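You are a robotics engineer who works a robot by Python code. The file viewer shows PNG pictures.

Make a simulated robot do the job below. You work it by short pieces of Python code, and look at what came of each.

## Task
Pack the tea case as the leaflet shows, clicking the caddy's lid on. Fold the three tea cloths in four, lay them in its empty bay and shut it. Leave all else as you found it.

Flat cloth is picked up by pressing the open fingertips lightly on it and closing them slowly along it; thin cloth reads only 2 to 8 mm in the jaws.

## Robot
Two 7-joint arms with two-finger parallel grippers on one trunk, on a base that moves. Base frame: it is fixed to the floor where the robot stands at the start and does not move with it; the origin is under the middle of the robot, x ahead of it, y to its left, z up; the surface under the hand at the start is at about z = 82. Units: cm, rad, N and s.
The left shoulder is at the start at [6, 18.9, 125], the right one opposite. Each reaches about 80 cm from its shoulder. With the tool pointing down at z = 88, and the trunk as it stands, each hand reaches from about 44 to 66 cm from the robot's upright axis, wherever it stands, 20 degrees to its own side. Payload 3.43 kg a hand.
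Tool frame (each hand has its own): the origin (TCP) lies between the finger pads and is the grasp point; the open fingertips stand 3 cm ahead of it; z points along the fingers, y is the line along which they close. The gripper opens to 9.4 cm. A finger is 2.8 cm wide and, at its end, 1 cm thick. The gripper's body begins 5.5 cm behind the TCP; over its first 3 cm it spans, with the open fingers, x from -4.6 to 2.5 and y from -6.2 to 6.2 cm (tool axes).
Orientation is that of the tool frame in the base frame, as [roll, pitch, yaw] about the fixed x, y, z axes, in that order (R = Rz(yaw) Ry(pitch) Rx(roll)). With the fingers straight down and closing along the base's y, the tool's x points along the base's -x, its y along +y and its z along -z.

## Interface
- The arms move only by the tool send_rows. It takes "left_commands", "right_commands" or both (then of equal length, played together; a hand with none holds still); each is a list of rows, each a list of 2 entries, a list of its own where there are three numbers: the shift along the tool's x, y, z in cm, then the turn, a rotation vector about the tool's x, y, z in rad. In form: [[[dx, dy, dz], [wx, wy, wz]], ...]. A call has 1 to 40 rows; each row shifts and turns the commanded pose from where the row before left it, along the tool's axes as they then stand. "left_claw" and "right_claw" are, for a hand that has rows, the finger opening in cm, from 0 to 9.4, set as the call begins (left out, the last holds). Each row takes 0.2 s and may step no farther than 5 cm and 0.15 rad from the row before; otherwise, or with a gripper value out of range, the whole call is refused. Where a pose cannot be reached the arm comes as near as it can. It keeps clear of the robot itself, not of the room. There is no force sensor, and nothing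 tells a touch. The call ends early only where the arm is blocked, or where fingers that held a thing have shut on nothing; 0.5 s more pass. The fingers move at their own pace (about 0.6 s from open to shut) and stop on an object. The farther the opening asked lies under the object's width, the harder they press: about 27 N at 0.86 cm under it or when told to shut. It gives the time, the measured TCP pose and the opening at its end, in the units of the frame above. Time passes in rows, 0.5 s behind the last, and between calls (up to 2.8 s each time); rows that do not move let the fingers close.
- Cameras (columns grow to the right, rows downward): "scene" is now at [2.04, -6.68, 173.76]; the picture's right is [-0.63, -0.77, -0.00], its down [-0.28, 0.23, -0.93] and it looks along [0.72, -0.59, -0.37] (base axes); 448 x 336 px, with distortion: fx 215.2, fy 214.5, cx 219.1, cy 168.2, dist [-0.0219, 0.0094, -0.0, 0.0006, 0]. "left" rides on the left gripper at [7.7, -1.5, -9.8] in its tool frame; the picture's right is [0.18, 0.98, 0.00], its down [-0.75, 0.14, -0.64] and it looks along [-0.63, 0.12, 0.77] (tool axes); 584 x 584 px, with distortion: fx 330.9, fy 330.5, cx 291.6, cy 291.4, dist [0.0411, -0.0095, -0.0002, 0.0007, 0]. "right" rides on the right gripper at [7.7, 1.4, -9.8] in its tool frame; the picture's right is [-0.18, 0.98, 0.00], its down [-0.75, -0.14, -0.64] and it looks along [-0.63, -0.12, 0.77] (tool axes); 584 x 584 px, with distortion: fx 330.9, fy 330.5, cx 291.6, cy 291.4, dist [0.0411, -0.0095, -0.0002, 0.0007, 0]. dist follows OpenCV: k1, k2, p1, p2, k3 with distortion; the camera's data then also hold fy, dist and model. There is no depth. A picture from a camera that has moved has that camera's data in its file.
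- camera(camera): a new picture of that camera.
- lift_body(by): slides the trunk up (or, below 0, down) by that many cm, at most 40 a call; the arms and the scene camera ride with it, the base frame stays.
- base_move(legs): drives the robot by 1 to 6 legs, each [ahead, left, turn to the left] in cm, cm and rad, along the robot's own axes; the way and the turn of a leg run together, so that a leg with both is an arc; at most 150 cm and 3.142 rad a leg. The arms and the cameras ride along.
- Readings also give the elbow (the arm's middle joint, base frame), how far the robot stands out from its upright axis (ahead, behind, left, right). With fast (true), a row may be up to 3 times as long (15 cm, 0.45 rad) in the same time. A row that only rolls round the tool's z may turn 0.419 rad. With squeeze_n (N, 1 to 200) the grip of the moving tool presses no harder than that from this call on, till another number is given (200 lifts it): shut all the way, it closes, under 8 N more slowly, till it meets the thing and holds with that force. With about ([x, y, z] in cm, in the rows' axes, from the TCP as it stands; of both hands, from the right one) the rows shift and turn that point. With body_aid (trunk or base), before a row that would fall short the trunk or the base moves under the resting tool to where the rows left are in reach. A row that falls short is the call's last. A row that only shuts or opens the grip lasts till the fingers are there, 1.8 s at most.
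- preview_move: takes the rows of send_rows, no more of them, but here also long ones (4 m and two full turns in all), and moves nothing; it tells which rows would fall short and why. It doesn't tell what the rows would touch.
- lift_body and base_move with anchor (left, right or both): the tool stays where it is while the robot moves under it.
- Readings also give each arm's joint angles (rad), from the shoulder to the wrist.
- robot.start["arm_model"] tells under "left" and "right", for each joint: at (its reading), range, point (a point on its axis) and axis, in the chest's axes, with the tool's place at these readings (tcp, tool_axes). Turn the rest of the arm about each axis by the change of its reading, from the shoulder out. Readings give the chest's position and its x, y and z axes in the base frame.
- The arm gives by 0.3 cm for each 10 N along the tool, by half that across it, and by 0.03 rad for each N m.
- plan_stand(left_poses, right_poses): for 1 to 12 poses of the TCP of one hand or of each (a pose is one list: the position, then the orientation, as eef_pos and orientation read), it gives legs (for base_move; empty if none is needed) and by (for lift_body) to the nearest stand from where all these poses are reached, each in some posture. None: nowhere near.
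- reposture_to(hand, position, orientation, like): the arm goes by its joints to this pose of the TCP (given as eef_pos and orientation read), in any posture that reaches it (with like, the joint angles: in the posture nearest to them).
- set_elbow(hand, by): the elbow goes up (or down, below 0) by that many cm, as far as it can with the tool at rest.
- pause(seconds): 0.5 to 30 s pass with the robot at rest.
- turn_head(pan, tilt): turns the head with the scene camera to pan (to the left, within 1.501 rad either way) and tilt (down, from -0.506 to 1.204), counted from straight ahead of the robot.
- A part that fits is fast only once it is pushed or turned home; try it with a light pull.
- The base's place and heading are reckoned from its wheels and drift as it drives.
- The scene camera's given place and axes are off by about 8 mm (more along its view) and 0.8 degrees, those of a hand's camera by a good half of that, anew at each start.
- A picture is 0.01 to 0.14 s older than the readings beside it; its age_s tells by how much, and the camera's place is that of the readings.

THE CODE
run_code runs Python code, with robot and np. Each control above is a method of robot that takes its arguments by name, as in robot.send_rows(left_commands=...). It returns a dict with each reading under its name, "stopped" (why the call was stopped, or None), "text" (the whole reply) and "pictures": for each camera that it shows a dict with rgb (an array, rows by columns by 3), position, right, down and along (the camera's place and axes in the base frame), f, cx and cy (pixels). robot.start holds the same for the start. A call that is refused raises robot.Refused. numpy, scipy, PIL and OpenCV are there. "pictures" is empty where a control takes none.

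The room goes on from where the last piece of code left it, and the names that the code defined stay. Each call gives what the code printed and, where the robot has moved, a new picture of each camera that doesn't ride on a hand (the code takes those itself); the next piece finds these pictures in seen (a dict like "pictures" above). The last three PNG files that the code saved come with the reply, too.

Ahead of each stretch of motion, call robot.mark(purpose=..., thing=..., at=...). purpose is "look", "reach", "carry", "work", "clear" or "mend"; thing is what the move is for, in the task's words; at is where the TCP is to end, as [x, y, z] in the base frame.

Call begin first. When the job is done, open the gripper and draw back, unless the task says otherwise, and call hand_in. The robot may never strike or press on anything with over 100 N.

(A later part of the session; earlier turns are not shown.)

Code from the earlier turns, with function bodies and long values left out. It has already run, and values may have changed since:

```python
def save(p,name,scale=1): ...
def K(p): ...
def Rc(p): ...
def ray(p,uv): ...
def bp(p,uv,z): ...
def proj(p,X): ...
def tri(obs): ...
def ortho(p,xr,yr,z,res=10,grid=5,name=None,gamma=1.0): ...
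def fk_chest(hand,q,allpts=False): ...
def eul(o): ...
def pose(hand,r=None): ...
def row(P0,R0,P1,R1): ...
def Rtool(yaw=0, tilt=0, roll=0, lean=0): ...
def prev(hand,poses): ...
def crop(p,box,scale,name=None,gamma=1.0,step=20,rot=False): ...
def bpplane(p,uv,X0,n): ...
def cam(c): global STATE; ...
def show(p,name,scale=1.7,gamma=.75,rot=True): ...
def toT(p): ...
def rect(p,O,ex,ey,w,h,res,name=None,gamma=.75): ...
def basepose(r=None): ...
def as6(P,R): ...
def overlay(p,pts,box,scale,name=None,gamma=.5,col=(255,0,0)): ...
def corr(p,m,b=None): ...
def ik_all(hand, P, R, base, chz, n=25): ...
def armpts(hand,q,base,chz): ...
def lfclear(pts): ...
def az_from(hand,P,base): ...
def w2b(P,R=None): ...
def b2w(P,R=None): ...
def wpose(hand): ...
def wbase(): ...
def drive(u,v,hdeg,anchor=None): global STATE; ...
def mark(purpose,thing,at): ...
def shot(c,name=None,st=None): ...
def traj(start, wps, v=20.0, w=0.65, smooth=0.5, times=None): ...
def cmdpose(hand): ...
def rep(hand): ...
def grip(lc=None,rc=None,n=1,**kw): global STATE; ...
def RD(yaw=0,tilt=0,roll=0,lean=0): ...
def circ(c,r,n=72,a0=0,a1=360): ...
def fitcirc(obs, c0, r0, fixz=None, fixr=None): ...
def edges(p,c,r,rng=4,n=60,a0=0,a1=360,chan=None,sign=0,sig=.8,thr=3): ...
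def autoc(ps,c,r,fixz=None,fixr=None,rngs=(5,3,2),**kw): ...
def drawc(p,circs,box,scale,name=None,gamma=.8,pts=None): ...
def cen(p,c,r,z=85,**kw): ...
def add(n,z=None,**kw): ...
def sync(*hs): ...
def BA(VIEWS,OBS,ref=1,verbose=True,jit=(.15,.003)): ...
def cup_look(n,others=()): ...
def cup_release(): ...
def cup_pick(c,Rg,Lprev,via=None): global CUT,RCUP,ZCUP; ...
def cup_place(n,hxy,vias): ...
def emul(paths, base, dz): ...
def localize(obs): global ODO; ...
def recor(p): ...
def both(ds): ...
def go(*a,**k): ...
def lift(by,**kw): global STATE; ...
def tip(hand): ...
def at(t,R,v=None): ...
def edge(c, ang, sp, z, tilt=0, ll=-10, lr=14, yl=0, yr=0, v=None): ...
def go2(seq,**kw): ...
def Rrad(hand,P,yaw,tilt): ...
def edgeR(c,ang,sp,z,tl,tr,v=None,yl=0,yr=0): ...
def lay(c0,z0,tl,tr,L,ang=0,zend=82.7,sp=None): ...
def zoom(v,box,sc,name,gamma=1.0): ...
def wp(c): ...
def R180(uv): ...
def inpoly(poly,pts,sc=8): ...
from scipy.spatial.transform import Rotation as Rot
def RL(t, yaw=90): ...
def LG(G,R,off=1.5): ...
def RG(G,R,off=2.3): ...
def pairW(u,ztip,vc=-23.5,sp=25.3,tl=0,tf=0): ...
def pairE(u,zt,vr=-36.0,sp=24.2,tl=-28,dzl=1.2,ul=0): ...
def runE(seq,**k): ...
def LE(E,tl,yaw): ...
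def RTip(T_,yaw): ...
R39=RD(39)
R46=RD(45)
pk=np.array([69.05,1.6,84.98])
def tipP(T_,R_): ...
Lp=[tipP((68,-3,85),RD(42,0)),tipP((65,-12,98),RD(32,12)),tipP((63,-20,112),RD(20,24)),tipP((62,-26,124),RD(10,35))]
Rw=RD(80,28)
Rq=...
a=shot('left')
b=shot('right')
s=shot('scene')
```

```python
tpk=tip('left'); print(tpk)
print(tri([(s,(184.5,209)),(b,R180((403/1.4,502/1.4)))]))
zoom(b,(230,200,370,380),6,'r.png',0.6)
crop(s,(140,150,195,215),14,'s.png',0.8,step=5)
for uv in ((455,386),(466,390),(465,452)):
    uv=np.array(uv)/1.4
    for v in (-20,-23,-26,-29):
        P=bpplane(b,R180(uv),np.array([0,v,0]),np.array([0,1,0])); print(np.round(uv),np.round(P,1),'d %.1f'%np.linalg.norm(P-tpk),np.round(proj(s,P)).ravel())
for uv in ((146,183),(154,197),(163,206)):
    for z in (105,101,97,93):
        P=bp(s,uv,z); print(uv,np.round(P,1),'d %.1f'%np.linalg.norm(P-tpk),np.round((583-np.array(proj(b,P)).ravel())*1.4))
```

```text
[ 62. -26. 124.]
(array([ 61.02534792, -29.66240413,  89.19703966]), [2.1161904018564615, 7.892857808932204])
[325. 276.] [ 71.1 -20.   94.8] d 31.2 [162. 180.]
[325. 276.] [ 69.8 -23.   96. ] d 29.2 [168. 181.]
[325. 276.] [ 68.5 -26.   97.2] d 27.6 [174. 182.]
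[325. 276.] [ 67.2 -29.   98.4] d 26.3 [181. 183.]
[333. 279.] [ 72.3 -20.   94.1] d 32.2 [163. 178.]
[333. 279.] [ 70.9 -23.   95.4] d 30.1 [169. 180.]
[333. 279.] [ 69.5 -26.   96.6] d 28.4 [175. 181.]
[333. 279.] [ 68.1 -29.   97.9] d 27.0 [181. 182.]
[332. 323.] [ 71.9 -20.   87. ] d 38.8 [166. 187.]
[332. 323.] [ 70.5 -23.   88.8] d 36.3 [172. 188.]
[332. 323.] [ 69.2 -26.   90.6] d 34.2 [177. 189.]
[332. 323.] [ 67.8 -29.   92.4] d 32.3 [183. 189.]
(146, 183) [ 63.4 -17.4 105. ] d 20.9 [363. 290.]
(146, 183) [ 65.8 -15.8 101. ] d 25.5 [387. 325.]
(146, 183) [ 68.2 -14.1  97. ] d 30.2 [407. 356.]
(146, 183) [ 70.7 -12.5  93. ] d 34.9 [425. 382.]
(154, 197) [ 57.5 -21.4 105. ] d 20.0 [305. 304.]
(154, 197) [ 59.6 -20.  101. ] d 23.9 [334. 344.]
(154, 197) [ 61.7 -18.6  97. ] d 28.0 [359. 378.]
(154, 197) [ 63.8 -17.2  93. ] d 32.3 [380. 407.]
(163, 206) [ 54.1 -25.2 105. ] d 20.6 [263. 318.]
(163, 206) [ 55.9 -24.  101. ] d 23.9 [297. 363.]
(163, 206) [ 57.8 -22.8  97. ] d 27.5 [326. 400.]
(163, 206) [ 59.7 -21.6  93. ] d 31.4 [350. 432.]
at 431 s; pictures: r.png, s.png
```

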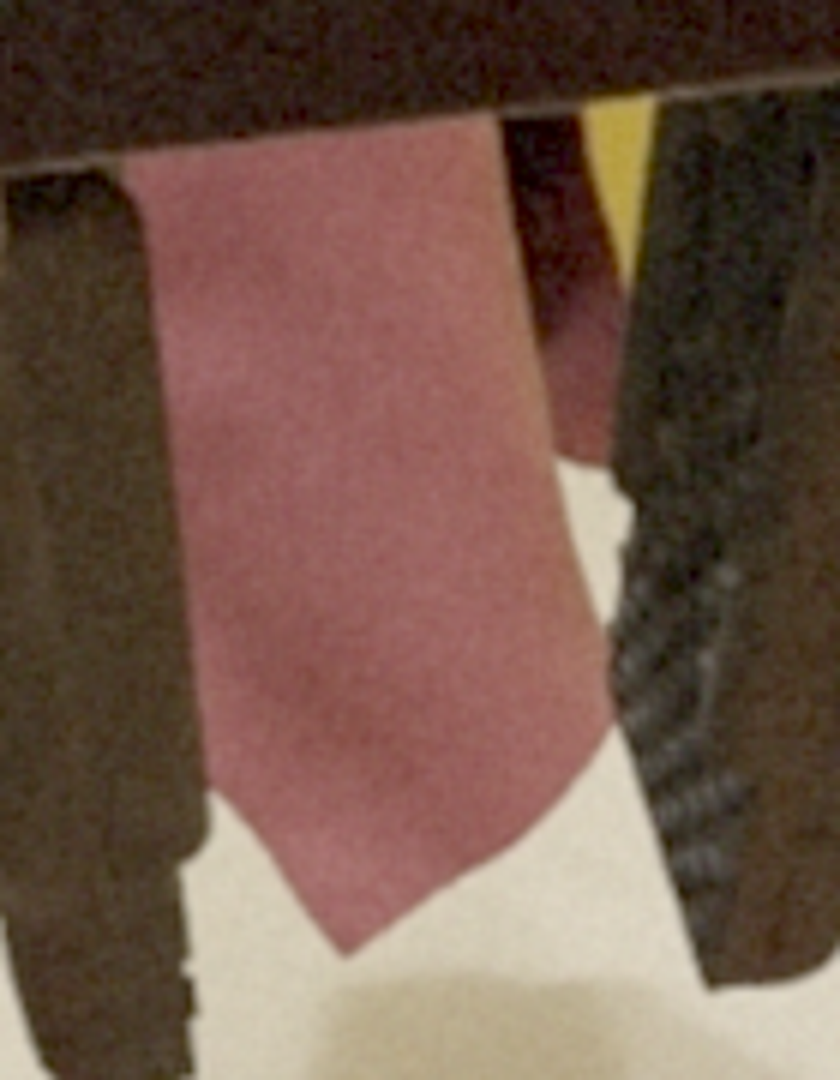

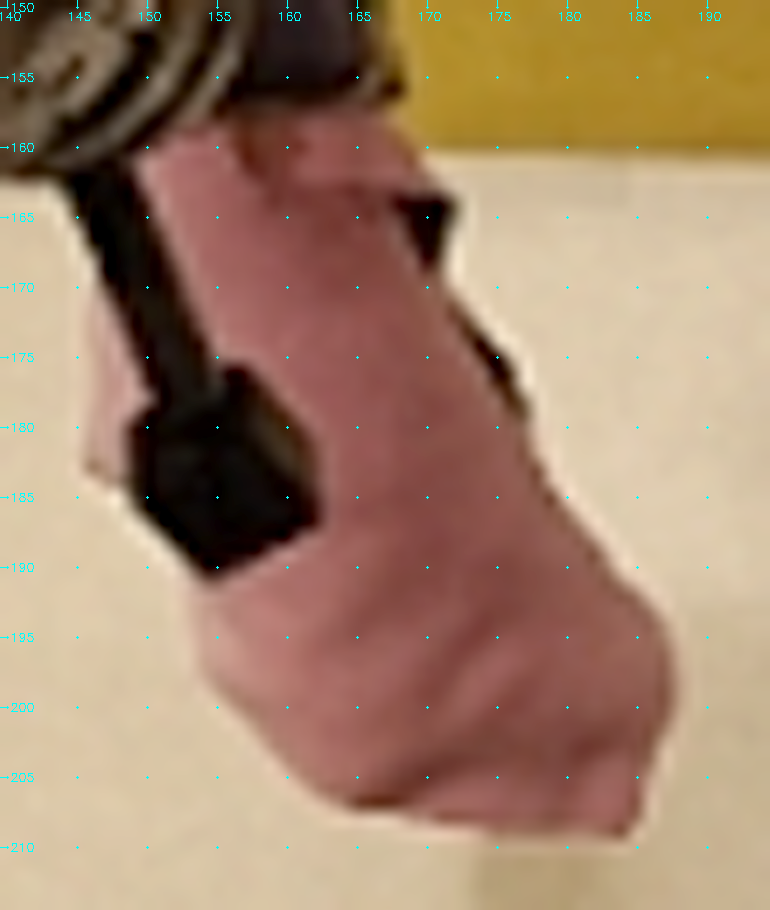

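```python
def RF(yaw,tf): return Rot.from_euler('y',-tf,degrees=True).as_matrix()@RD(yaw)
Lp=[tipP((62,-25,124),RF(-35,30)),tipP((62,-24,124),RF(-80,26))]
Rw=RD(88,48)
Rq=[(np.array([59,-49,105]),RD(84,38)),(np.array([61,-48,103.5]),Rw)]
print(go(left=Lp,right=Rq,v=10,w=0.5,dry=True))
print(go(right=Rq+[(np.array([62,-34,97.5]),Rw)],v=10,w=0.5,dry=True))
```

```text
PREVIEW 18 rows: every row is in reach
False
PREVIEW 14 rows: every row is in reach
False
at 432 s; pictures: scene
```

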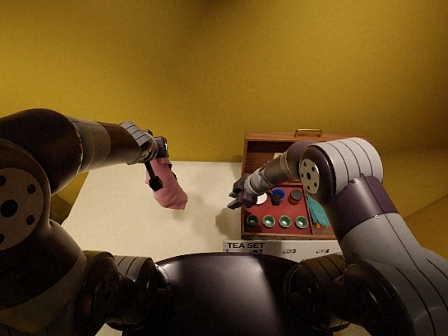

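```python
mark('reach','pink tea cloth: the other corner of its long edge',Rq[-1][0])
r=go(left=Lp,right=Rq,v=10,w=0.45,rc=6.5,hold=4)
rep('left');rep('right')
s=shot('scene'); b=shot('right'); show(b,'r.png',1.4,0.8); a=shot('left'); show(a,'l.png',1.0,0.9)
crop(s,(130,140,230,240),8,'s.png',0.8)
```

```text
left at [ 60.57 -24.06 126.73] err [-0.11 -0.06  0.03] rot [ 0.2 -0.   0.1] grip 0.24 q [ 0.13 -0.02 -0.02  2.35  0.14  0.38 -1.64] elb [ 29. -27. 161.] chest z 128.99 t 437.7
right at [ 60.86 -48.   103.42] err [-0.14  0.   -0.08] rot [-0.2  0.1  0.2] grip 6.47 q [-0.06  0.19  1.46  1.04  1.26  0.89 -2.54] elb [ 45. -64. 140.] chest z 128.99 t 437.7
left at [ 60.57 -24.06 126.73] err [-0.11 -0.06  0.03] rot [ 0.2 -0.   0.1] grip 0.24 q [ 0.13 -0.02 -0.02  2.35  0.14  0.38 -1.64] elb [ 29. -27. 161.] chest z 128.99 t 437.7
right at [ 60.86 -48.   103.42] err [-0.14  0.   -0.08] rot [-0.2  0.1  0.2] grip 6.47 q [-0.06  0.19  1.46  1.04  1.26  0.89 -2.54] elb [ 45. -64. 140.] chest z 128.99 t 437.7
at 440 s; pictures: scene, r.png, l.png, s.png
```

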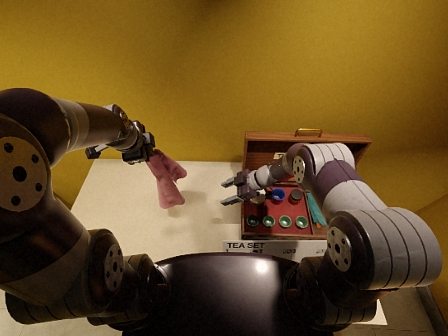

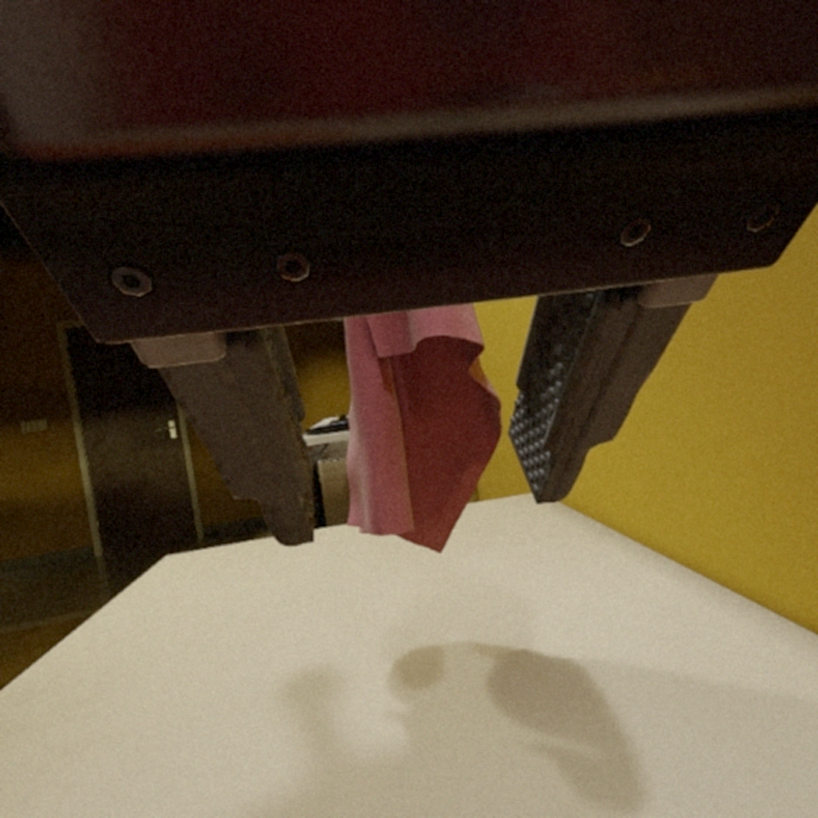

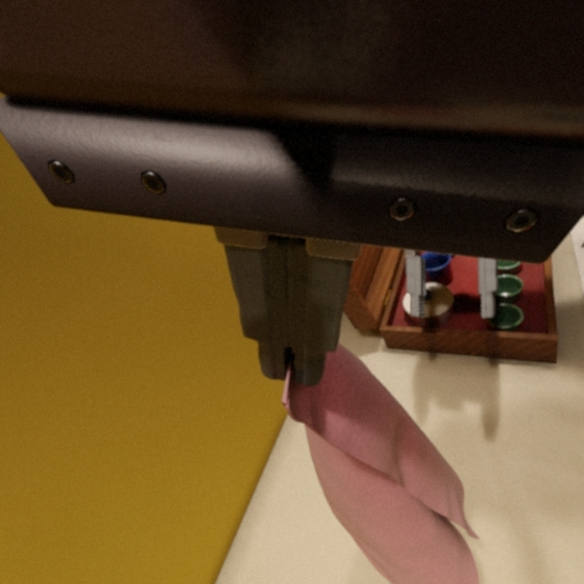

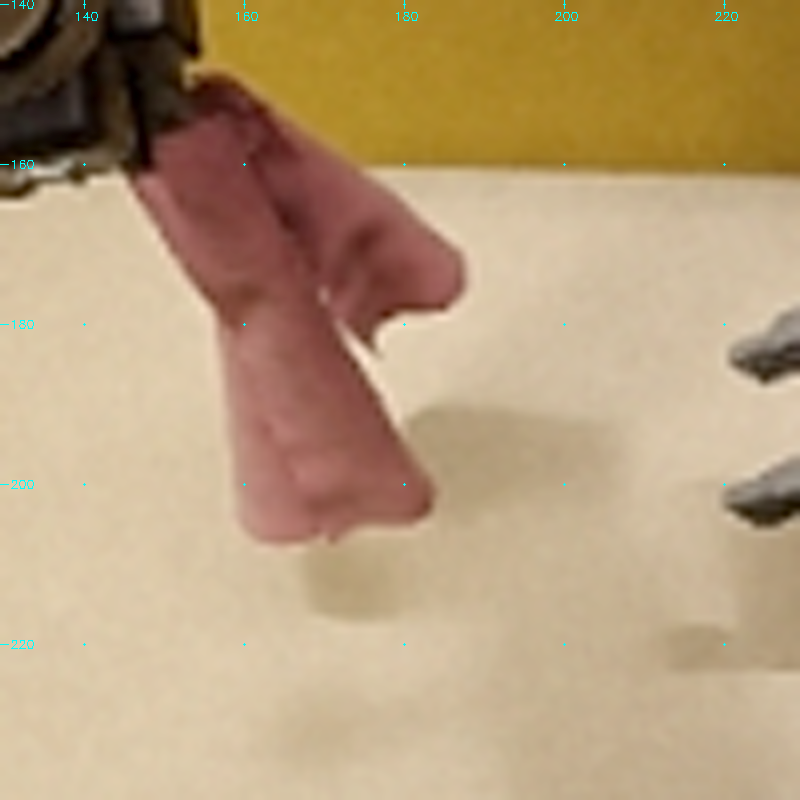

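```python
s=shot('scene'); b=shot('right'); a=shot('left')
zoom(b,(220,200,400,420),5,'r.png',0.6)
zoom(a,(260,320,520,584),4,'l.png',0.9)
crop(s,(140,140,200,215),12,'s.png',0.8,step=5)
b2=shot('right'); print(np.abs(b2['rgb'].astype(float)-b['rgb']).mean(2)[200:380,200:380].max())
```

```text
19.666666666666668
at 440 s; pictures: r.png, l.png, s.png
```

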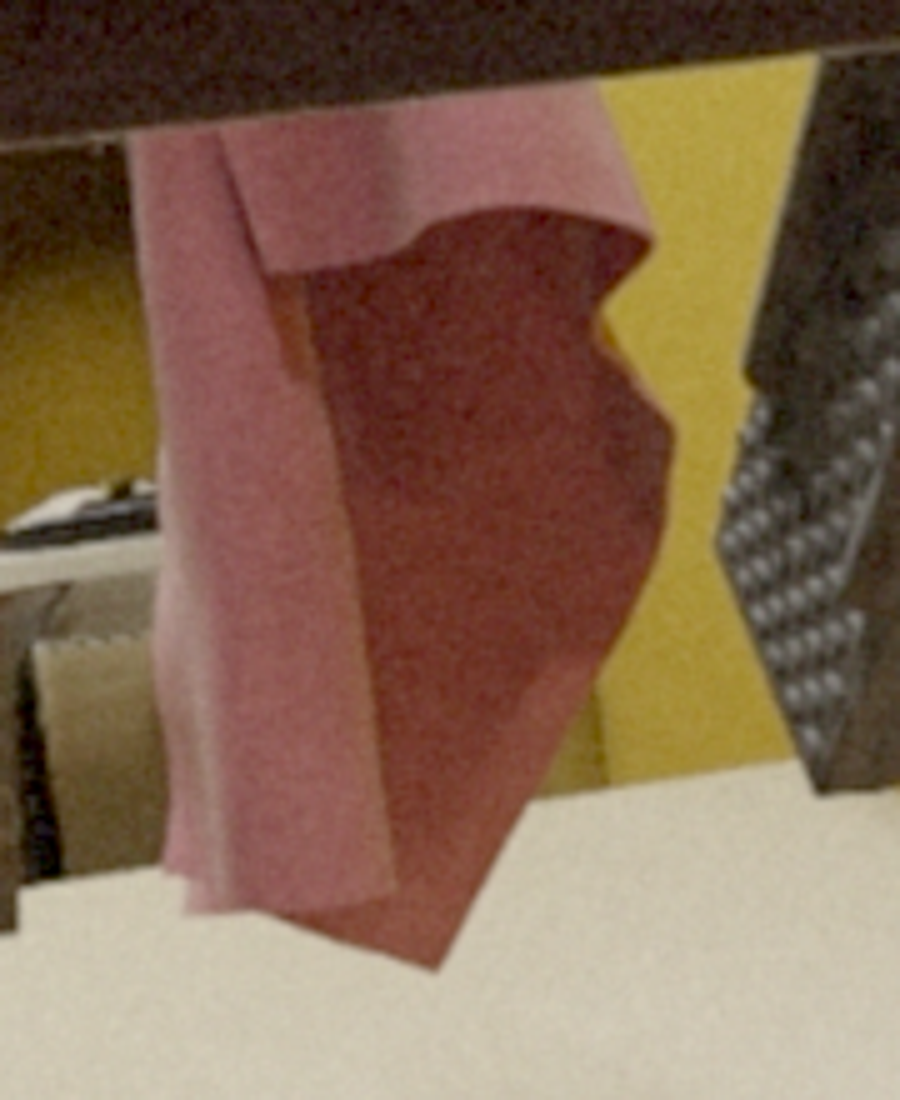

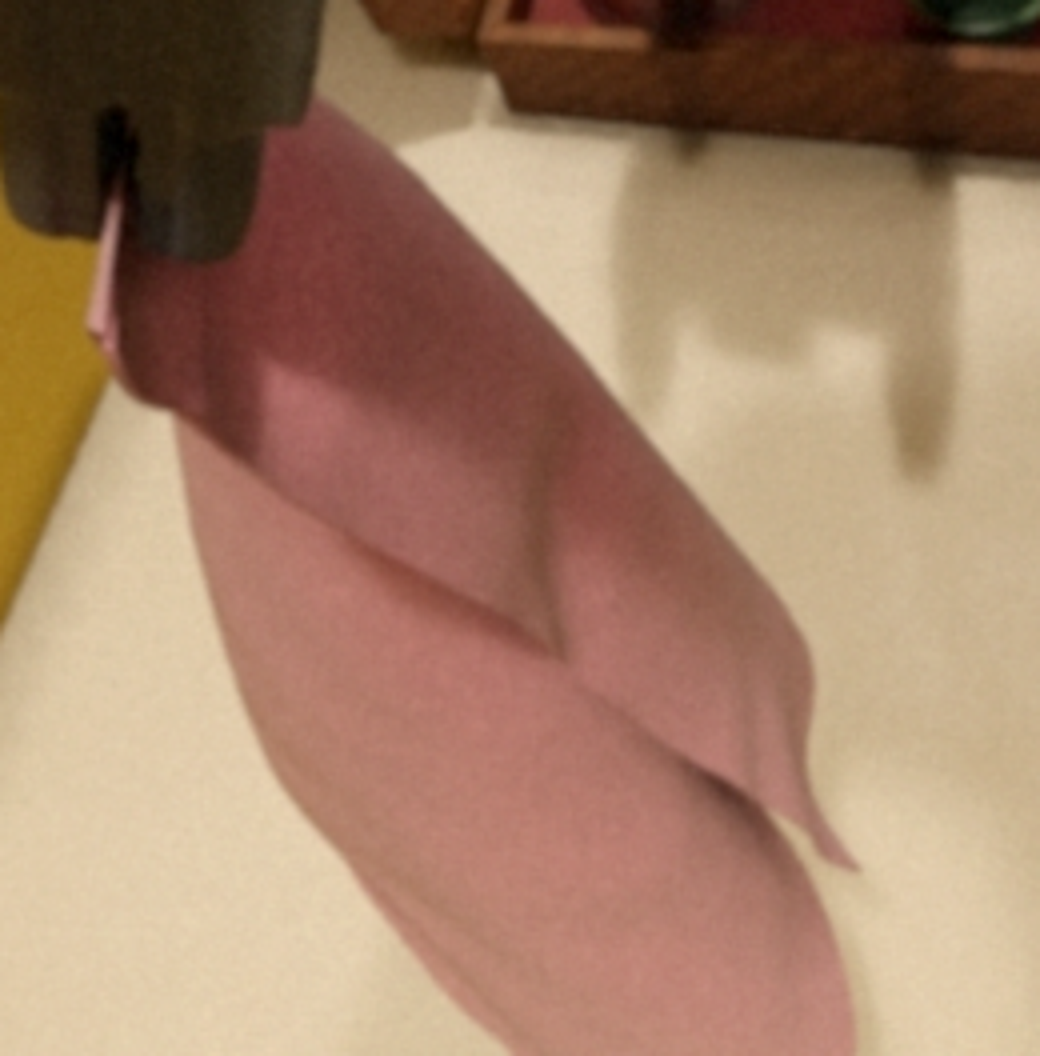

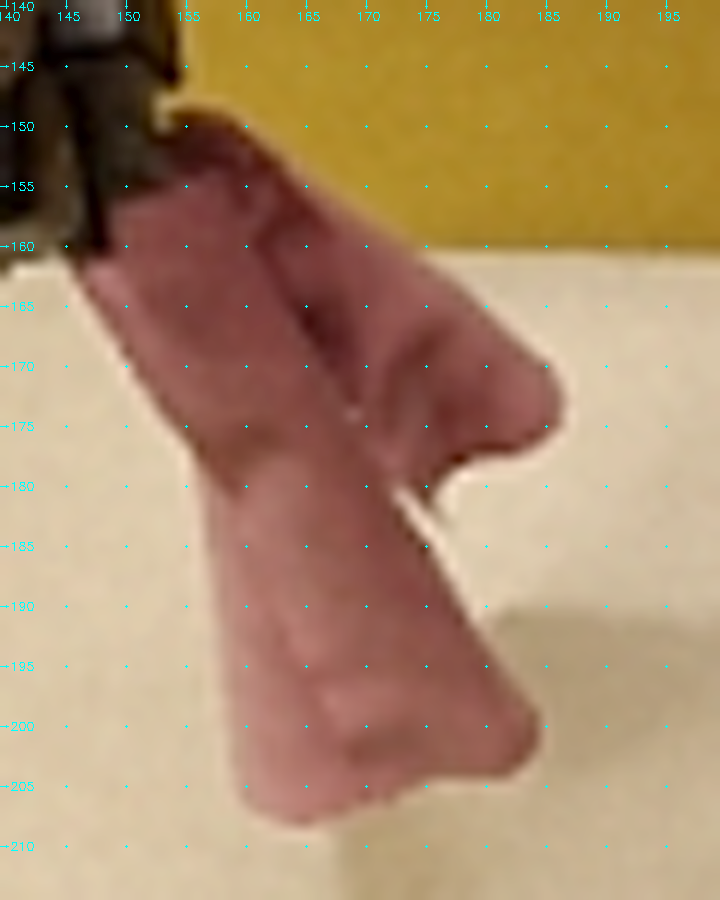

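```python
tpk=tip('left'); print(tpk)
S_=tri([(b,R180((273.6,254.4))),(a,R180((474.5,537.5))),(s,(176,183))]); print(S_,np.linalg.norm(S_[0]-tpk))
for nm,uv in (('long',(299,378)),('fold',(266,382)),('l2',(257,382)),('l3',(253,374)),('diag',(307.4,394)),('edge up',(290,310)),('edge up2',(281,258))):
    for v in (-20,-23,-26,-28,-30,-32):
        P=bpplane(b,R180(uv),np.array([0,v,0]),np.array([0,1,0])); print(nm,np.round(P,1),'d %.1f'%np.linalg.norm(P-tpk),'scene',np.round(proj(s,P)).ravel(),'left',np.round(583-np.array(proj(a,P)).ravel()))
    print()
```

```text
[ 62. -24. 124.]
(array([ 60.51947016, -26.3794742 , 106.32207003]), [20.614794101867442, 89.15953247871798, 9.193125213937433]) 17.898689172539115
long [ 64.2 -20.   92. ] d 32.3 scene [161. 197.] left [399. 591.]
long [ 63.8 -23.   92.9] d 31.1 scene [168. 197.] left [405. 551.]
long [ 63.4 -26.   93.9] d 30.2 scene [174. 197.] left [411. 514.]
long [ 63.2 -28.   94.5] d 29.8 scene [179. 196.] left [415. 491.]
long [ 62.9 -30.   95.1] d 29.5 scene [183. 196.] left [419. 469.]
long [ 62.6 -32.   95.8] d 29.4 scene [188. 196.] left [423. 448.]

fold [ 60.2 -20.   92.2] d 32.1 scene [160. 206.] left [446. 612.]
fold [ 60.1 -23.   93.1] d 30.9 scene [166. 205.] left [447. 567.]
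fold [ 60.  -26.   94.1] d 30.1 scene [173. 204.] left [449. 526.]
fold [ 59.9 -28.   94.7] d 29.6 scene [178. 203.] left [450. 501.]
fold [ 59.9 -30.   95.3] d 29.4 scene [183. 203.] left [451. 476.]
fold [ 59.8 -32.   95.9] d 29.3 scene [188. 202.] left [452. 453.]

l2 [ 59.1 -20.   92.4] d 32.0 scene [159. 208.] left [459. 618.]
l2 [ 59.1 -23.   93.3] d 30.8 scene [166. 207.] left [460. 572.]
l2 [ 59.1 -26.   94.2] d 30.0 scene [173. 206.] left [460. 529.]
l2 [ 59.1 -28.   94.9] d 29.6 scene [178. 205.] left [460. 503.]
l2 [ 59.1 -30.   95.5] d 29.3 scene [182. 205.] left [460. 478.]
l2 [ 59.1 -32.   96.1] d 29.2 scene [187. 204.] left [460. 455.]

l3 [ 58.8 -20.   93.5] d 31.0 scene [158. 207.] left [462. 619.]
l3 [ 58.8 -23.   94.3] d 29.9 scene [165. 207.] left [462. 571.]
l3 [ 58.8 -26.   95.1] d 29.1 scene [172. 206.] left [462. 527.]
l3 [ 58.8 -28.   95.7] d 28.8 scene [177. 205.] left [462. 501.]
l3 [ 58.8 -30.   96.2] d 28.6 scene [182. 204.] left [462. 476.]
l3 [ 58.8 -32.   96.8] d 28.5 scene [187. 204.] left [462. 452.]

diag [ 65.  -20.   89.8] d 34.5 scene [163. 198.] left [396. 591.]
diag [ 64.5 -23.   90.9] d 33.2 scene [169. 197.] left [402. 553.]
diag [ 64.1 -26.   92. ] d 32.1 scene [175. 197.] left [409. 518.]
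diag [ 63.8 -28.   92.8] d 31.5 scene [180. 197.] left [413. 495.]
diag [ 63.5 -30.   93.5] d 31.1 scene [184. 197.] left [417. 473.]
diag [ 63.2 -32.   94.3] d 30.8 scene [189. 197.] left [420. 452.]

edge up [ 64.2 -20.  100.4] d 24.0 scene [156. 187.] left [373. 570.]
edge up [ 63.9 -23.  100.8] d 23.3 scene [164. 187.] left [384. 527.]
edge up [ 63.5 -26.  101.1] d 23.1 scene [171. 188.] left [394. 488.]
edge up [ 63.2 -28.  101.3] d 23.1 scene [176. 188.] left [400. 464.]
edge up [ 62.9 -30.  101.5] d 23.3 scene [181. 188.] left [406. 442.]
edge up [ 62.7 -32.  101.7] d 23.7 scene [186. 189.] left [411. 421.]

edge up2 [ 64.  -20.  106.9] d 17.7 scene [152. 179.] left [351. 550.]
edge up2 [ 63.6 -23.  106.7] d 17.4 scene [160. 180.] left [367. 504.]
edge up2 [ 63.3 -26.  106.5] d 17.6 scene [168. 181.] left [380. 464.]
edge up2 [ 63.  -28.  106.4] d 18.1 scene [173. 182.] left [388. 440.]
edge up2 [ 62.8 -30.  106.3] d 18.7 scene [179. 182.] left [396. 418.]
edge up2 [ 62.5 -32.  106.2] d 19.5 scene [184. 183.] left [402. 398.]
at 440 s; pictures: none, as the robot has not moved
```

```python
for uv in ((474.5,537.5),(450,520),(400,485),(340,452),(463,490)):
    print('left px',uv)
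    for z in (112,108,104,100,97,95,93):
        P=bp(a,R180(uv),z); print('  ',np.round(P,1),'d %.1f'%np.linalg.norm(P-tpk),'scene',np.round(proj(s,P),1).ravel(),'right',np.round(583-np.array(proj(b,P)).ravel()))
print(tri([(b,R180((273.6,254.4))),(s,(176,183))]))
print(a['position'],b['position'])
```

```text
left px (474.5, 537.5)
   [ 56.2 -22.  112. ] d 13.5 scene [149.3 190.4] right [207. 219.]
   [ 56.6 -22.9 108. ] d 16.9 scene [155.2 195.2] right [216. 254.]
   [ 57.  -23.7 104. ] d 20.6 scene [160.6 199.5] right [224. 290.]
   [ 57.4 -24.5 100. ] d 24.5 scene [165.5 203.5] right [233. 327.]
   [ 57.6 -25.2  97. ] d 27.4 scene [168.9 206.2] right [239. 356.]
   [ 57.8 -25.6  95. ] d 29.3 scene [171.1 208. ] right [244. 376.]
   [ 58. -26.  93.] d 31.3 scene [173.2 209.6] right [248. 396.]
left px (450, 520)
   [ 57.4 -22.4 112. ] d 13.0 scene [151.1 187.3] right [218. 217.]
   [ 57.9 -23.4 108. ] d 16.5 scene [157.2 191.7] right [228. 252.]
   [ 58.5 -24.3 104. ] d 20.3 scene [162.8 195.7] right [238. 288.]
   [ 59.1 -25.2 100. ] d 24.2 scene [167.8 199.3] right [249. 326.]
   [ 59.5 -25.9  97. ] d 27.2 scene [171.3 201.8] right [258. 355.]
   [ 59.8 -26.3  95. ] d 29.2 scene [173.5 203.4] right [263. 374.]
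   [ 60.1 -26.8  93. ] d 31.2 scene [175.7 204.9] right [269. 395.]
left px (400, 485)
   [ 60.1 -23.4 112. ] d 12.2 scene [155.5 180.2] right [243. 213.]
   [ 61.2 -24.5 108. ] d 16.0 scene [162.  183.7] right [258. 248.]
   [ 62.2 -25.6 104. ] d 20.1 scene [167.8 186.7] right [274. 284.]
   [ 63.3 -26.7 100. ] d 24.2 scene [173.1 189.5] right [291. 321.]
   [ 64.1 -27.5  97. ] d 27.3 scene [176.8 191.5] right [304. 350.]
   [ 64.6 -28.   95. ] d 29.4 scene [179.1 192.7] right [313. 370.]
   [ 65.1 -28.5  93. ] d 31.5 scene [181.3 193.9] right [322. 391.]
left px (340, 452)
   [ 64.3 -24.4 112. ] d 12.2 scene [160.3 170. ] right [282. 207.]
   [ 66.1 -25.6 108. ] d 16.6 scene [167.1 172.1] right [305. 241.]
   [ 67.9 -26.9 104. ] d 21.0 scene [173.2 174. ] right [330. 276.]
   [ 69.7 -28.1 100. ] d 25.5 scene [178.7 175.7] right [355. 313.]
   [ 71.  -29.1  97. ] d 28.9 scene [182.5 176.9] right [376. 342.]
   [ 71.9 -29.7  95. ] d 31.2 scene [184.9 177.7] right [390. 362.]
   [ 72.8 -30.3  93. ] d 33.4 scene [187.1 178.4] right [404. 383.]
left px (463, 490)
   [ 56.8 -24.1 112. ] d 13.1 scene [155.8 188.8] right [211. 215.]
   [ 57.3 -25.3 108. ] d 16.7 scene [162.5 193.4] right [221. 251.]
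   [ 57.8 -26.5 104. ] d 20.6 scene [168.5 197.5] right [231. 290.]
   [ 58.2 -27.7 100. ] d 24.6 scene [174.1 201.3] right [241. 330.]
   [ 58.6 -28.5  97. ] d 27.6 scene [178.  203.9] right [249. 362.]
   [ 58.8 -29.1  95. ] d 29.6 scene [180.4 205.6] right [255. 385.]
   [ 59.1 -29.7  93. ] d 31.7 scene [182.7 207.2] right [261. 408.]
(array([ 62.20286252, -29.10875676, 106.74070241]), [0.26088016978056755, 0.07880922625214086])
[ 54.17177605 -17.35914033 134.39964947] [ 58.97809798 -59.90585786 104.56793248]
at 440 s; pictures: none, as the robot has not moved
```

```python
Lp=[tipP((62,-24,124),RF(-20,26)),tipP((61,-24,124),RF(45,26))]
Rw=RD(68,50)
Rq=[(np.array([60,-45,103]),RD(78,49)),(np.array([58.5,-42,101.5]),Rw)]
print(go(left=Lp,right=Rq,v=10,w=0.5,dry=True))
mark('reach','pink tea cloth: the other corner of its long edge',Rq[-1][0])
r=go(left=Lp,right=Rq,v=10,w=0.5,hold=3)
rep('left');rep('right')
```

```text
PREVIEW 25 rows: every row is in reach
False
left at [ 59.56 -24.05 126.75] err [-0.12 -0.05  0.05] rot [ 0.2 -0.1 -0.2] grip 0.26 q [ 0.13 -0.06  0.    2.37  0.16  0.38  0.52] elb [ 28. -27. 161.] chest z 129.12 t 445.8
right at [ 58.35 -41.87 101.47] err [-0.15  0.13 -0.03] rot [-0.2  0.1 -0.1] grip 6.47 q [-0.32  0.12  1.52  1.27  2.1   0.74 -2.88] elb [ 43. -59. 140.] chest z 129.12 t 445.8
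left at [ 59.56 -24.05 126.75] err [-0.12 -0.05  0.05] rot [ 0.2 -0.1 -0.2] grip 0.26 q [ 0.13 -0.06  0.    2.37  0.16  0.38  0.52] elb [ 28. -27. 161.] chest z 129.12 t 445.8
right at [ 58.35 -41.87 101.47] err [-0.15  0.13 -0.03] rot [-0.2  0.1 -0.1] grip 6.47 q [-0.32  0.12  1.52  1.27  2.1   0.74 -2.88] elb [ 43. -59. 140.] chest z 129.12 t 445.8
at 446 s; pictures: scene
```

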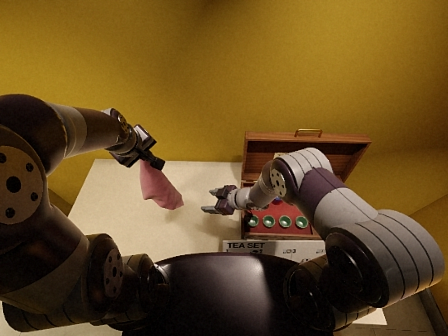

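```python
s=shot('scene'); b=shot('right'); a=shot('left')
zoom(b,(190,200,420,460),4,'r.png',0.6)
show(a,'l.png',1.2,0.9)
crop(s,(135,140,215,220),11,'s.png',0.8,step=5)
```

```text
at 446 s; pictures: r.png, l.png, s.png
```

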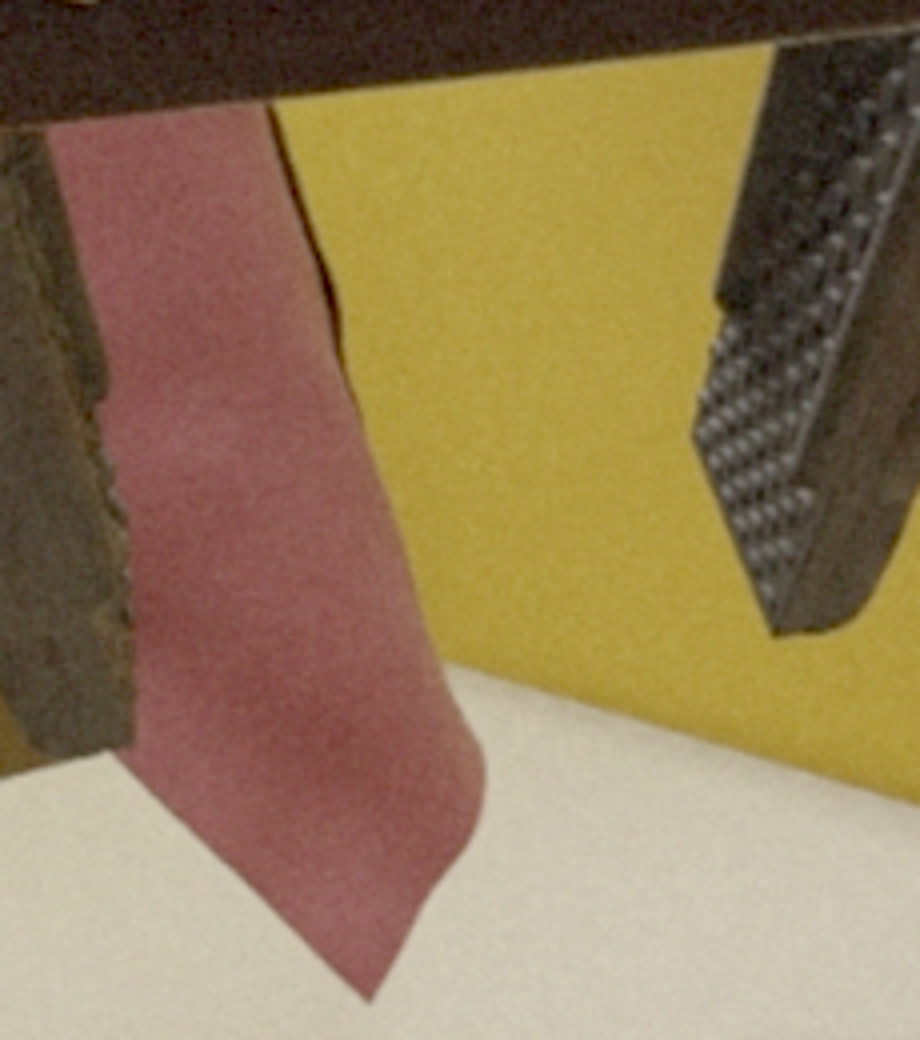

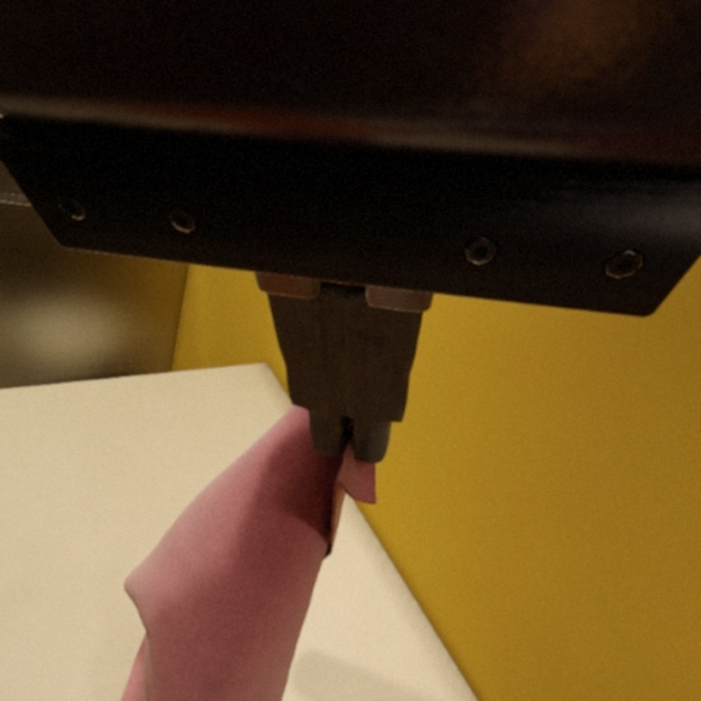

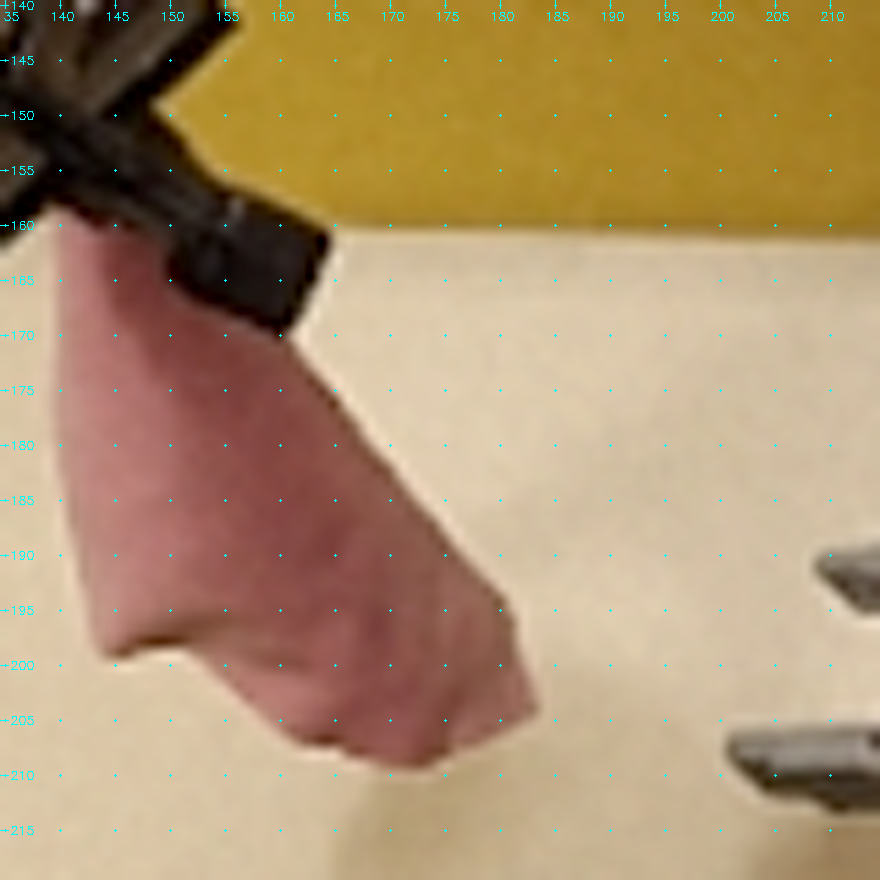

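```python
tpk=tip('left')
D_=tri([(b,R180((282.5,450.5))),(s,(183.5,204))]); print(D_,np.linalg.norm(D_[0]-tpk))
Lp=[tipP((60,-23,118),RF(45,22)),tipP((59,-14,111),RF(45,14)),tipP((58,-5,105),RF(45,6))]
Rq=[(np.array([58,-42,101]),RD(55,38)),(np.array([57.5,-38,100]),RD(35,20)),(np.array([57,-31,98]),RD(15,0))]
print(go(left=Lp,right=Rq,v=10,dry=True))
mark('reach','pink tea cloth: its diagonal corner',Rq[-1][0])
r=go(left=Lp,right=Rq,v=10,rc=3.4)
rep('left');rep('right')
s=shot('scene'); b=shot('right'); show(b,'r.png',1.3,0.9)
ortho(s,(44,76),(-40,0),82.5,res=22,grid=2,name='s.png')
ortho(b,(44,76),(-40,0),82.5,res=22,grid=2,name='o.png')
```

```text
(array([ 62.15377911, -29.30237949,  89.97779171]), [2.3445372998814484, 0.40807970722510134]) 34.452243632471166
PREVIEW 17 rows: right hand would fall short: row 14, 15, 16 (row 14: joint 5 at its end (1 is at the shoulder); short by 1.0 cm and 0.07 rad; another posture of the arm reaches the last pose; with body_aid the robot looks for a place from which the rows are in reach)
False
PREVIEW 17 rows: right hand would fall short: row 14, 15, 16 (row 14: joint 5 at its end (1 is at the shoulder); short by 1.0 cm and 0.07 rad; another posture of the arm reaches the last pose; with body_aid the robot looks for a place from which the rows are in reach)
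Traceback (most recent call last):
  File "code166", line 7, in <module>
    r=go(left=Lp,right=Rq,v=10,rc=3.4)
  File "code81", line 5, in go
    if not ok and not k.get('dry'): raise Exception('move not completed')
                                    ^^^^^^^^^^^^^^^^^^^^^^^^^^^^^^^^^^^^^
Exception: move not completed
at 446 s; pictures: scene
```

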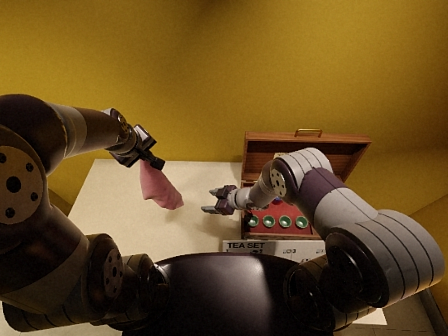

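```python
Rq=[(np.array([59,-42,101]),RD(78,32)),(np.array([58,-38,100]),RD(62,12)),(np.array([57,-31,98]),RD(15,0))]
print(go(left=Lp,right=Rq,v=10,dry=True))
r=go(left=Lp,right=Rq,v=10,rc=3.4)
rep('left');rep('right')
s=shot('scene'); b=shot('right'); show(b,'r.png',1.3,0.9)
ortho(s,(44,76),(-40,0),82.5,res=22,grid=2,name='s.png')
ortho(b,(44,76),(-40,0),82.5,res=22,grid=2,name='o.png')
```

```text
PREVIEW 18 rows: every row is in reach
False
left at [ 57.61  -5.06 107.95] err [-0.08 -0.06 -0.03] rot [-0.1  0.2 -0.1] grip 0.26 q [ 0.65  0.55  0.23  1.94  0.18  0.35 -0.04] elb [ 44. -14. 152.] chest z 129.11 t 451.1
right at [ 56.93 -30.94  97.96] err [-0.07  0.06 -0.04] rot [-0.   0.2 -0.2] grip 3.37 q [-0.84  1.21 -0.24  1.7   0.    0.48  0.58] elb [ 47. -43. 141.] chest z 129.11 t 451.1
left at [ 57.61  -5.06 107.95] err [-0.08 -0.06 -0.03] rot [-0.1  0.2 -0.1] grip 0.26 q [ 0.65  0.55  0.23  1.94  0.18  0.35 -0.04] elb [ 44. -14. 152.] chest z 129.11 t 451.1
right at [ 56.93 -30.94  97.96] err [-0.07  0.06 -0.04] rot [-0.   0.2 -0.2] grip 3.37 q [-0.84  1.21 -0.24  1.7   0.    0.48  0.58] elb [ 47. -43. 141.] chest z 129.11 t 451.1
at 451 s; pictures: scene, r.png, s.png, o.png
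```

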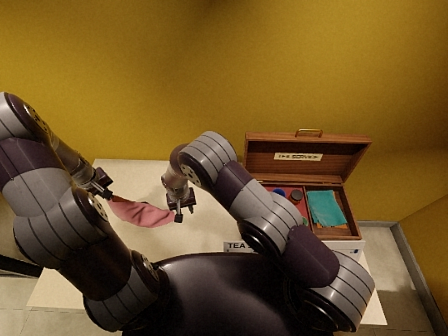

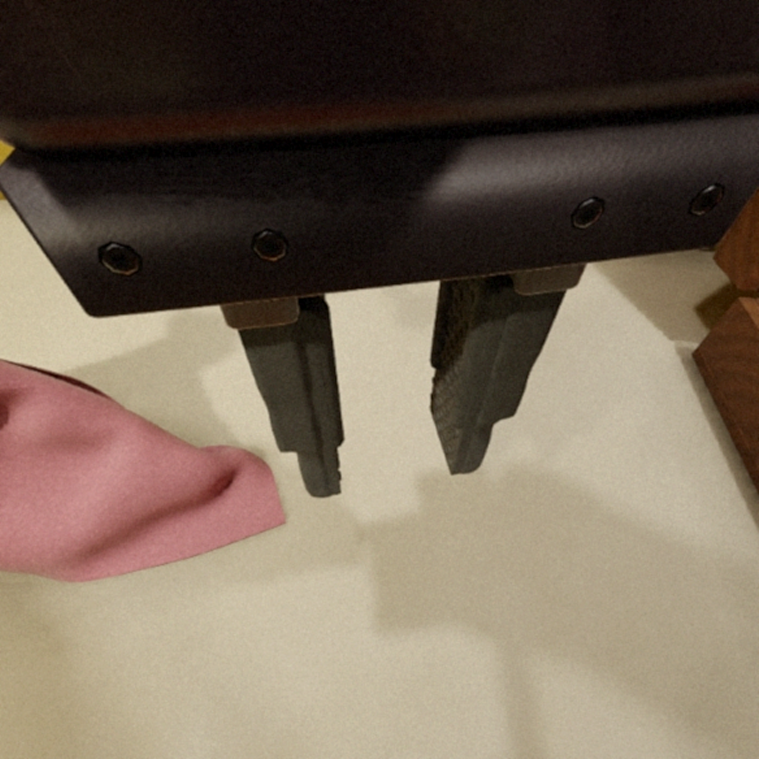

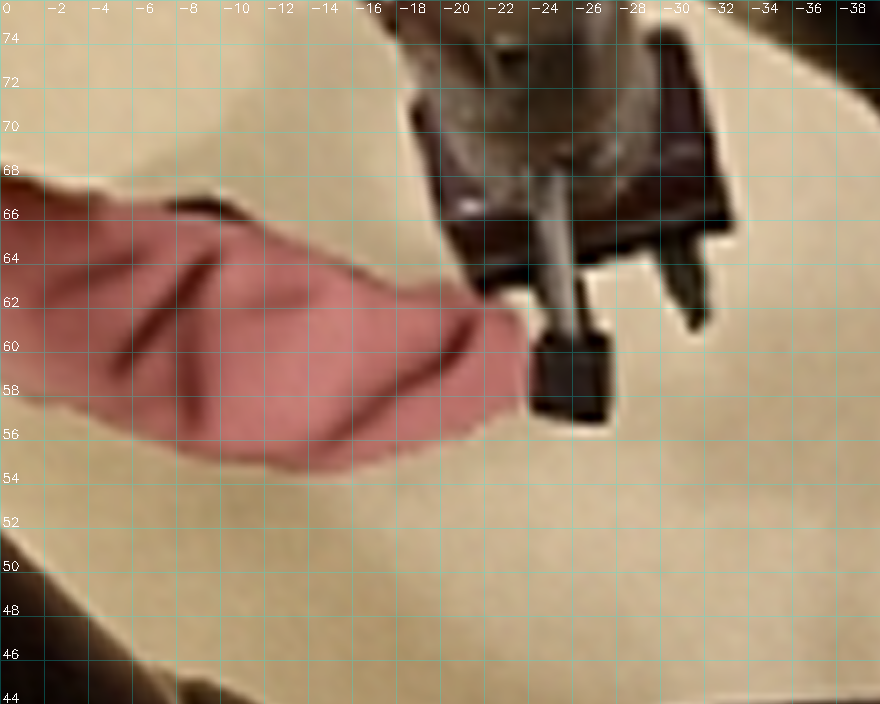

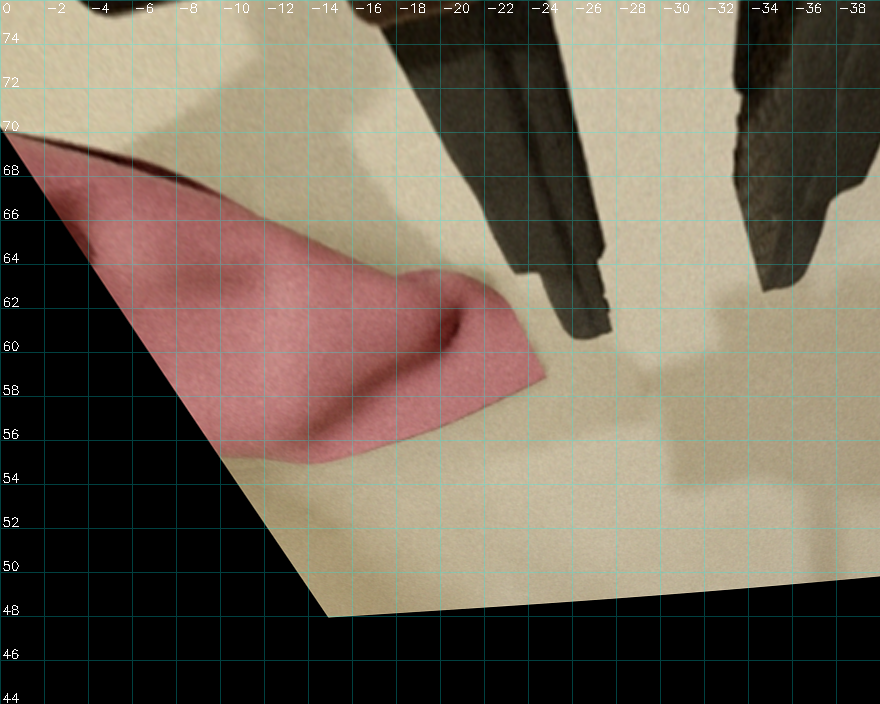

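```python
R23=RD(23)
pd=np.array([59.25,-22.0,85.0])
print(go(right=[(pd+[0,0,2.5],R23,12),(pd,R23,4)],dry=True))
mark('reach','pink tea cloth: pinch its diagonal corner',pd)
r=go(right=[(pd+[-0.3,-1,5],R23,12),(pd+[0,0,1.8],R23,7),(pd,R23,4)])
rep('right')
b=shot('right'); show(b,'r0.png',1.2,0.9)
grip(rc=0,squeeze_n=7.5)
b=shot('right'); show(b,'r.png',1.2,0.9)
```

```text
PREVIEW 12 rows: every row is in reach
False
right at [ 59.23 -21.75  85.32] err [-0.02  0.25  0.32] rot [-0.1 -0.   0.1] grip 3.34 q [-0.92  1.9  -0.29  0.63 -0.    0.9   0.52] elb [ 45. -41. 120.] chest z 129.13 t 454.1
right at [ 59.23 -21.75  85.32] err [-0.02  0.25  0.32] rot [-0.1 -0.   0.1] grip 3.34 q [-0.92  1.9  -0.29  0.63 -0.    0.9   0.52] elb [ 45. -41. 120.] chest z 129.13 t 454.1
right at [ 59.26 -21.7   85.32] err [0.01 0.3  0.32] rot [ 0.3 -0.2  0.2] grip 0.29 q [-0.92  1.88 -0.29  0.66  0.    0.87  0.52] elb [ 45. -40. 120.] chest z 129.1 t 457.4
at 458 s; pictures: scene, r0.png, r.png
```

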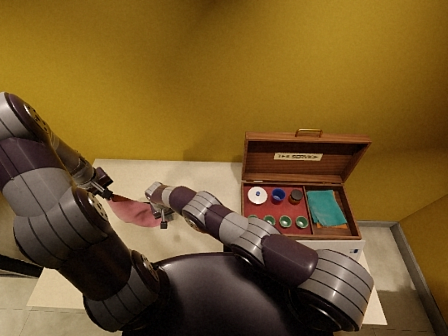

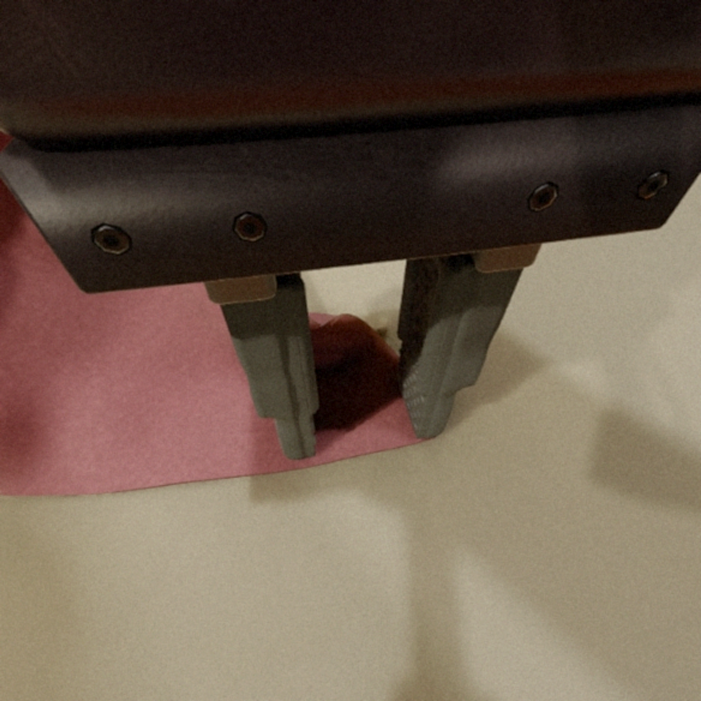

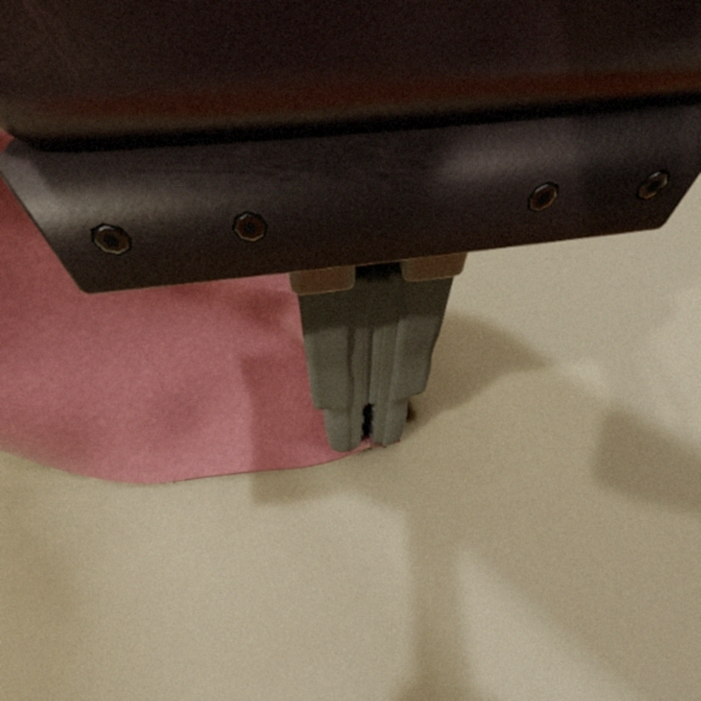

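```python
Lp=[tipP((57,-6,105.5),RF(45,4)),tipP((53,-8,106.5),RF(45,0)),tipP((50,-9,107),RD(45))]
Rq=[RTip((57.5,-27,89),25),RTip((53,-35.5,100),28),RTip((50,-38.5,107),30)]
print([round(float(np.linalg.norm((l[0]+3*l[1][:,2])-(q[0]+3*q[1][:,2]))),1) for l,q in zip(Lp,Rq)])
mark('work','pink tea cloth: stretch its diagonal',Rq[-1][0])
r=go(left=Lp,right=Rq,v=11,lc=0,rc=0,squeeze_n=25,pre=1)
rep('left');rep('right')
s=shot('scene'); b=shot('right'); a=shot('left'); show(b,'r.png',1.2,0.9); show(a,'l.png',1.2,0.9)
crop(s,(90,170,230,280),7,'s.png',0.8)
```

```text
[26.7, 28.3, 29.5]
left at [ 49.93  -9.1  109.97] err [-0.07 -0.1  -0.03] rot [-0.2 -0.1 -0.1] grip 0.26 q [0.66 0.34 0.27 2.2  0.01 0.33 0.11] elb [ 40. -17. 155.] chest z 129.1 t 461.6
right at [ 49.88 -38.35 109.99] err [-0.12  0.15 -0.01] rot [ 0.1 -0.1 -0. ] grip 0.26 q [-0.85  0.65 -0.11  2.17  0.    0.43  0.33] elb [ 40. -50. 154.] chest z 129.1 t 461.6
left at [ 49.93  -9.1  109.97] err [-0.07 -0.1  -0.03] rot [-0.2 -0.1 -0.1] grip 0.26 q [0.66 0.34 0.27 2.2  0.01 0.33 0.11] elb [ 40. -17. 155.] chest z 129.1 t 461.6
right at [ 49.88 -38.35 109.99] err [-0.12  0.15 -0.01] rot [ 0.1 -0.1 -0. ] grip 0.26 q [-0.85  0.65 -0.11  2.17  0.    0.43  0.33] elb [ 40. -50. 154.] chest z 129.1 t 461.6
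at 462 s; pictures: scene, r.png, l.png, s.png
```

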